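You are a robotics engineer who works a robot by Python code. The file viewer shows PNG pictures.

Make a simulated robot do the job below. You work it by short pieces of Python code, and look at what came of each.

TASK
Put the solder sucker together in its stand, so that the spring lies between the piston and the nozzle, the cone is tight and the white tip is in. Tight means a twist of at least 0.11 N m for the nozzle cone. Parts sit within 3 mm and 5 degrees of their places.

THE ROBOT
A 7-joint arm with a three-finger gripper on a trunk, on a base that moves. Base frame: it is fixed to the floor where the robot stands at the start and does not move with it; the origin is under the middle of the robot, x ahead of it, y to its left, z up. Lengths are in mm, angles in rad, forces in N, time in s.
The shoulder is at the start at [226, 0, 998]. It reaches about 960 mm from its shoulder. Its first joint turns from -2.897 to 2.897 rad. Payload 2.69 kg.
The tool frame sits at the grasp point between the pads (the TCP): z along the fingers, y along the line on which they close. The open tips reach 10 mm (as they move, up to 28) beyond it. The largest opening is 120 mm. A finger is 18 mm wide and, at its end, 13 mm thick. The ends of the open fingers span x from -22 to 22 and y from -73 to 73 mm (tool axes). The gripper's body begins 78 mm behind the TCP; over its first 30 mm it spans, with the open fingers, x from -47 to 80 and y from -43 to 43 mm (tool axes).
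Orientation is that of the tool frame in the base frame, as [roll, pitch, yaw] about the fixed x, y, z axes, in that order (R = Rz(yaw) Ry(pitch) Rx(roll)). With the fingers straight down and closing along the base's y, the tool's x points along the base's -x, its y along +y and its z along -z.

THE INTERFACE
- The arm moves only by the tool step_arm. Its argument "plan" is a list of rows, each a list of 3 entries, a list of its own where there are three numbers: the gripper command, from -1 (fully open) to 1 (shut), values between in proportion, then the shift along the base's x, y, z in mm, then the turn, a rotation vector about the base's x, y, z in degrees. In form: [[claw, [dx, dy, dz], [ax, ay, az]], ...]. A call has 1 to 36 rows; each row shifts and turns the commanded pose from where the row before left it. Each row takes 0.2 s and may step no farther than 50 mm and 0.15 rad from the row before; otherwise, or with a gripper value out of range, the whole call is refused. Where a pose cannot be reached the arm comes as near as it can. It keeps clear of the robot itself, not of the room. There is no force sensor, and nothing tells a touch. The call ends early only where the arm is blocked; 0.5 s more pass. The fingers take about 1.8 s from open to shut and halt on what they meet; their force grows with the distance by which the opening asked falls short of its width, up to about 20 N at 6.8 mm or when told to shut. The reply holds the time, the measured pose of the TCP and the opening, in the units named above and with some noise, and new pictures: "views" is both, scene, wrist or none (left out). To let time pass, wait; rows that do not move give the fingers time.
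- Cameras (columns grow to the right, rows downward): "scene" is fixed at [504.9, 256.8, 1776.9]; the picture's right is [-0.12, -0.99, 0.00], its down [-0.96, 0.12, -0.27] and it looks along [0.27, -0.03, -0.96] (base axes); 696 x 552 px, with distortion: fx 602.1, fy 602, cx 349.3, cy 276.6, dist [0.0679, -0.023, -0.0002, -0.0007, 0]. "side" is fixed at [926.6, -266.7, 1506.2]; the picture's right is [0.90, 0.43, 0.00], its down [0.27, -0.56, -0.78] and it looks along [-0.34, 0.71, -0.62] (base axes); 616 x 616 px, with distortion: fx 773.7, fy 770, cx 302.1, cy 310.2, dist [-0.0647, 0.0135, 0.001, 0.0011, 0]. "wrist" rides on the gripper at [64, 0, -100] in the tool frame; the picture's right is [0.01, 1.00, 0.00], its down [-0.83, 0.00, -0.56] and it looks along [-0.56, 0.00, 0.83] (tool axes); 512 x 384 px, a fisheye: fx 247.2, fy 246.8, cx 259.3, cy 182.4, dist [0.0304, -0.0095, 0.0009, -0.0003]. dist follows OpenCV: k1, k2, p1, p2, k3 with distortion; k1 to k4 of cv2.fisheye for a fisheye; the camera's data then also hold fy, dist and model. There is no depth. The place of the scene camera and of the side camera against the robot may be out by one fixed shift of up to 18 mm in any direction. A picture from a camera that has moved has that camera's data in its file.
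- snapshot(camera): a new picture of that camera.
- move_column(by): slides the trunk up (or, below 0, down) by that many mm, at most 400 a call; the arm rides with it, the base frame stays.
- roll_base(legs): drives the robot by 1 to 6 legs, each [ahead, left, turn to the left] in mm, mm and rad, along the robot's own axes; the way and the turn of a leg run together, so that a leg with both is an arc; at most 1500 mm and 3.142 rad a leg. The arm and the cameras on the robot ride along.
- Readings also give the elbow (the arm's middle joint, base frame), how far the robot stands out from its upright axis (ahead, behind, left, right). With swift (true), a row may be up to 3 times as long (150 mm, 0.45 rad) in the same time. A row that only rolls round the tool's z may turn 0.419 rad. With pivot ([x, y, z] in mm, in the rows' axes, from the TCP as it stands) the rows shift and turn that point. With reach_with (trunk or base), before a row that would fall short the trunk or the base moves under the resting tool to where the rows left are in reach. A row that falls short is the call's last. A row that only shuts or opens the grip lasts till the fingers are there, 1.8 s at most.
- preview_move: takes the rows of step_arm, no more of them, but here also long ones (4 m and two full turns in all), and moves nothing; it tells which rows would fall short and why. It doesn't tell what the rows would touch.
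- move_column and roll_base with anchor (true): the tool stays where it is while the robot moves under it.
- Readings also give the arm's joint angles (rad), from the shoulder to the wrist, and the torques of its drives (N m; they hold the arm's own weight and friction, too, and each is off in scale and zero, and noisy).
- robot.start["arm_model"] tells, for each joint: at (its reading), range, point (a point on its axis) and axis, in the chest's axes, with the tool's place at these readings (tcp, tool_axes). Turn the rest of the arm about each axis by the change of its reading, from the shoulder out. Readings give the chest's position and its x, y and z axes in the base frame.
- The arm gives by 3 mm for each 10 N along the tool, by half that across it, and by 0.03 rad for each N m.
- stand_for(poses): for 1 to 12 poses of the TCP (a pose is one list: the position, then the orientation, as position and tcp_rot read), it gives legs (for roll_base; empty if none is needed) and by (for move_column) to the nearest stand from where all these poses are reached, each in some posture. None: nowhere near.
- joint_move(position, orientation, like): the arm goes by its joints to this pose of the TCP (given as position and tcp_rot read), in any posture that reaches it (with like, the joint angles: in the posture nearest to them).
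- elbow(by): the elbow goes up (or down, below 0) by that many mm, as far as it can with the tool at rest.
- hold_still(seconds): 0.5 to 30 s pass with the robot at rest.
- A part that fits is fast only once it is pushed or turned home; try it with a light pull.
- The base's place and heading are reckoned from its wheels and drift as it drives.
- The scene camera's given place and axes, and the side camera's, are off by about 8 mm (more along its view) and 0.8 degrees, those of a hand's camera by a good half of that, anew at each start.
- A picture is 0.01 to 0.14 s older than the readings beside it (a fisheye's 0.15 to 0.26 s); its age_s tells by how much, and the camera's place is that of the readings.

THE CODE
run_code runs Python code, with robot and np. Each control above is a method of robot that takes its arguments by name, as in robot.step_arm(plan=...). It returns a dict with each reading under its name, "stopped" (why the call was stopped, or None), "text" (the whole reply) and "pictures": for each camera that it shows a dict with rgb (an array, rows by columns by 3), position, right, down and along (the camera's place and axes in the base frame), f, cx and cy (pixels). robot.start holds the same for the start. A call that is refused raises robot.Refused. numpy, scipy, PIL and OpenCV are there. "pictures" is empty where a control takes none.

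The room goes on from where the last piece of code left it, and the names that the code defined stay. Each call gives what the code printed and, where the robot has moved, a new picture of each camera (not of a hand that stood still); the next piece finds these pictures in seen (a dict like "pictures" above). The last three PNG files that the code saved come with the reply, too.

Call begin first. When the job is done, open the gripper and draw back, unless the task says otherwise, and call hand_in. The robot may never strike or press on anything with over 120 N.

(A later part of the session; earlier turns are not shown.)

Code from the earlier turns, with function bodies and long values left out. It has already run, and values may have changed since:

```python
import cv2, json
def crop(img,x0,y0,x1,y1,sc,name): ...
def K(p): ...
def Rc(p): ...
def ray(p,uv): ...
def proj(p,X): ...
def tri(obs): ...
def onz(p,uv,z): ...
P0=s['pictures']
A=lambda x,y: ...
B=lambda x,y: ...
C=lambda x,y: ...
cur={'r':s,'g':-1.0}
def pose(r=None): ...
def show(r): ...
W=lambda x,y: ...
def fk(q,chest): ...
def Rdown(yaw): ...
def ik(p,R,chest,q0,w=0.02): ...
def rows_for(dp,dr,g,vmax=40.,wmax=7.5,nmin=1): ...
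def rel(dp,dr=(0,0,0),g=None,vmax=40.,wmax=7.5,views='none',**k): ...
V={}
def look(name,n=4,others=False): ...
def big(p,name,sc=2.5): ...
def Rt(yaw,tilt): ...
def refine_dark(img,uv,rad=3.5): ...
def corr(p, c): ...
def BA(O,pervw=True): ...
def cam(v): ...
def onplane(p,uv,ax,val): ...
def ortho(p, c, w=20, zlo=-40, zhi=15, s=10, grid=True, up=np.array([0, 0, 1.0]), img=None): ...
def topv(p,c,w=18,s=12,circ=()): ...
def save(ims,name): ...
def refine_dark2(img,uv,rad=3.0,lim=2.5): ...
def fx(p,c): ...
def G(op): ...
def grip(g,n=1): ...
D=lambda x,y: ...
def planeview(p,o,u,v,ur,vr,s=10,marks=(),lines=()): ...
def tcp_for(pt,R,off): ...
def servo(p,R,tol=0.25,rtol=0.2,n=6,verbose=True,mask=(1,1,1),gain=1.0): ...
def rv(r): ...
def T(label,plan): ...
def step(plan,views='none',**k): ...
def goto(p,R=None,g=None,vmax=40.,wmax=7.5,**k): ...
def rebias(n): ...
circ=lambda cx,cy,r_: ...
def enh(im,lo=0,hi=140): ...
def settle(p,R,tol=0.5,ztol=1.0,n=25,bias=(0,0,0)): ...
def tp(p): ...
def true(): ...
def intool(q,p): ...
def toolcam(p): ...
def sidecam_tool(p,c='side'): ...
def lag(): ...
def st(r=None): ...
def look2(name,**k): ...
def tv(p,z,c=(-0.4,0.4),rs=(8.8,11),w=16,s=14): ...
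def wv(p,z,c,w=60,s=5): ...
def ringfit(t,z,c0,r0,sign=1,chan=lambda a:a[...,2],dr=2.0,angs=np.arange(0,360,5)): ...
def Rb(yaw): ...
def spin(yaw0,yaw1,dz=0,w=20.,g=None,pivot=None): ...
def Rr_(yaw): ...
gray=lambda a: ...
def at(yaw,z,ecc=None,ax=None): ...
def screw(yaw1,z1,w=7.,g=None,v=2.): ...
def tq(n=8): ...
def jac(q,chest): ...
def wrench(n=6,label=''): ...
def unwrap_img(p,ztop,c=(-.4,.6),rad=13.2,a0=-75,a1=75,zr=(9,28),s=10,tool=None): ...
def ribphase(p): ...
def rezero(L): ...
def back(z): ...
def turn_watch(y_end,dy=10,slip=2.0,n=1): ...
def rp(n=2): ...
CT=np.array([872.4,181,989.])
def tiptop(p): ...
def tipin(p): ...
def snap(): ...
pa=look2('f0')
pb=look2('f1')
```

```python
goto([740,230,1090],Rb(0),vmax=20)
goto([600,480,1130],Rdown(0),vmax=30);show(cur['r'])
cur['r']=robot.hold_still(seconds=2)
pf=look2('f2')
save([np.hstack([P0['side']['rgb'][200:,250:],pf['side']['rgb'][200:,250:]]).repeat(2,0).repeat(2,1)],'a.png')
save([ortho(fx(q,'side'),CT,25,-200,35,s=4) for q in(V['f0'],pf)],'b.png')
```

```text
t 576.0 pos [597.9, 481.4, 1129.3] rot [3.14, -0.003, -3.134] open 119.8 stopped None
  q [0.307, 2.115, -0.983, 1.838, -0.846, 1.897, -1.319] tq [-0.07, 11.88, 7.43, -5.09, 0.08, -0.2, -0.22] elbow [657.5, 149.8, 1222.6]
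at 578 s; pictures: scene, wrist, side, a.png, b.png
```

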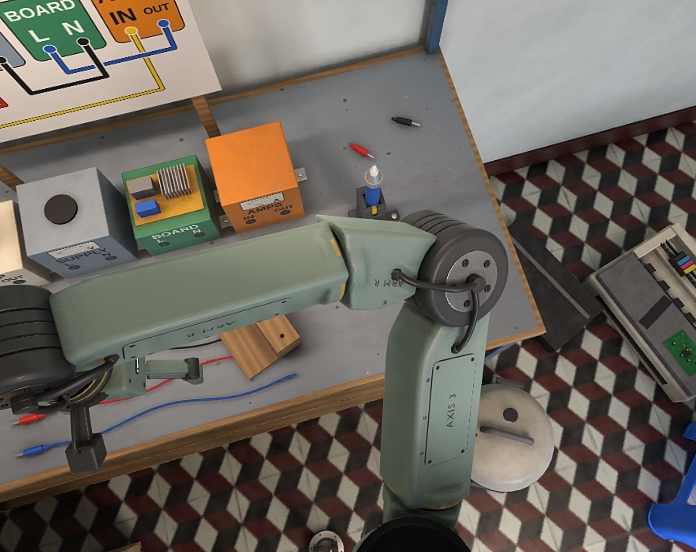

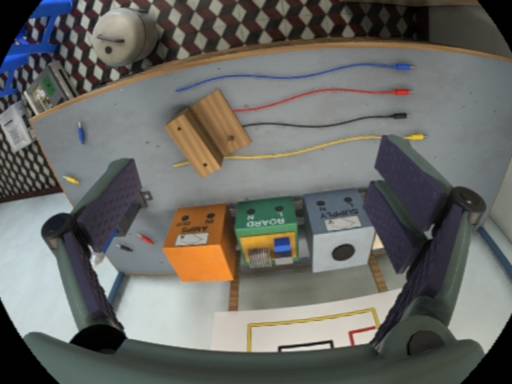

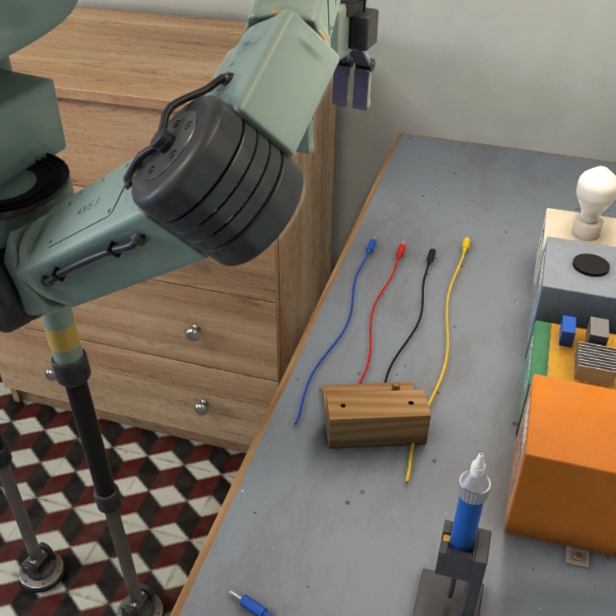

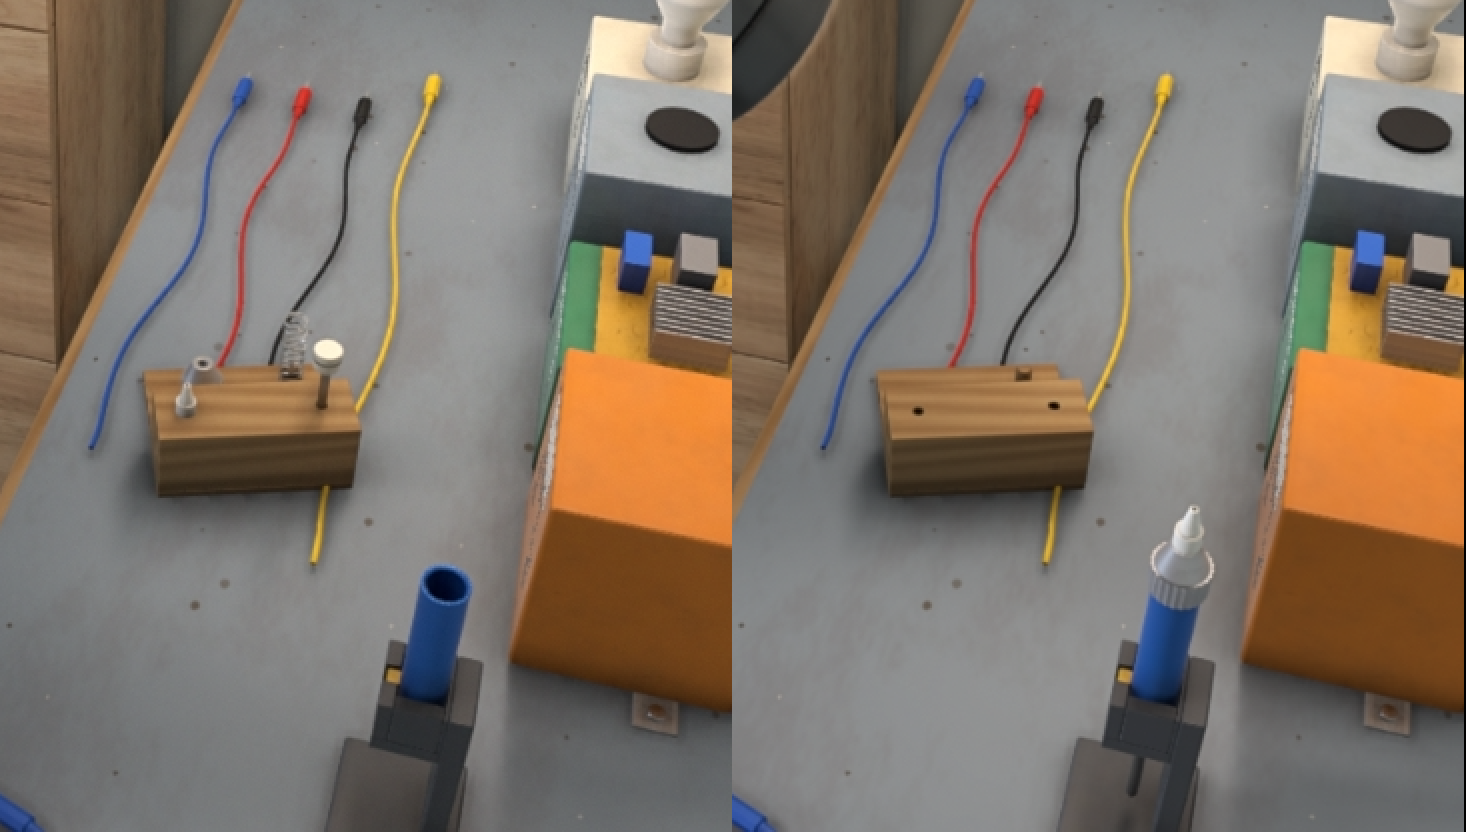

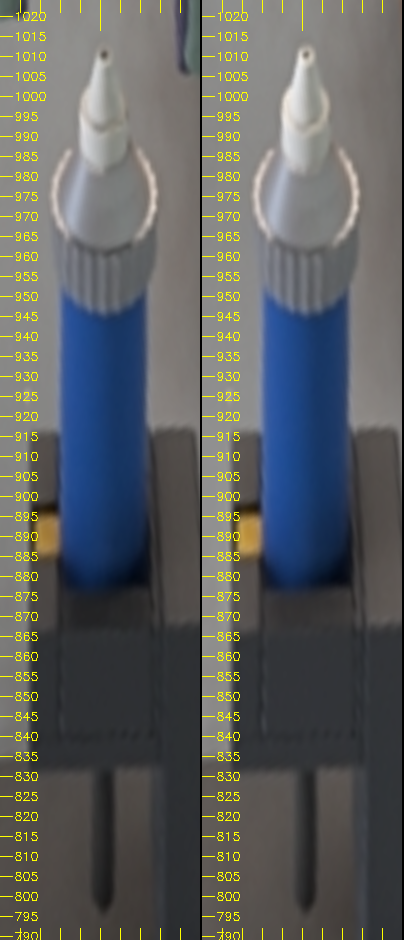

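Request:
hand_in()

```text
Handed in.
```

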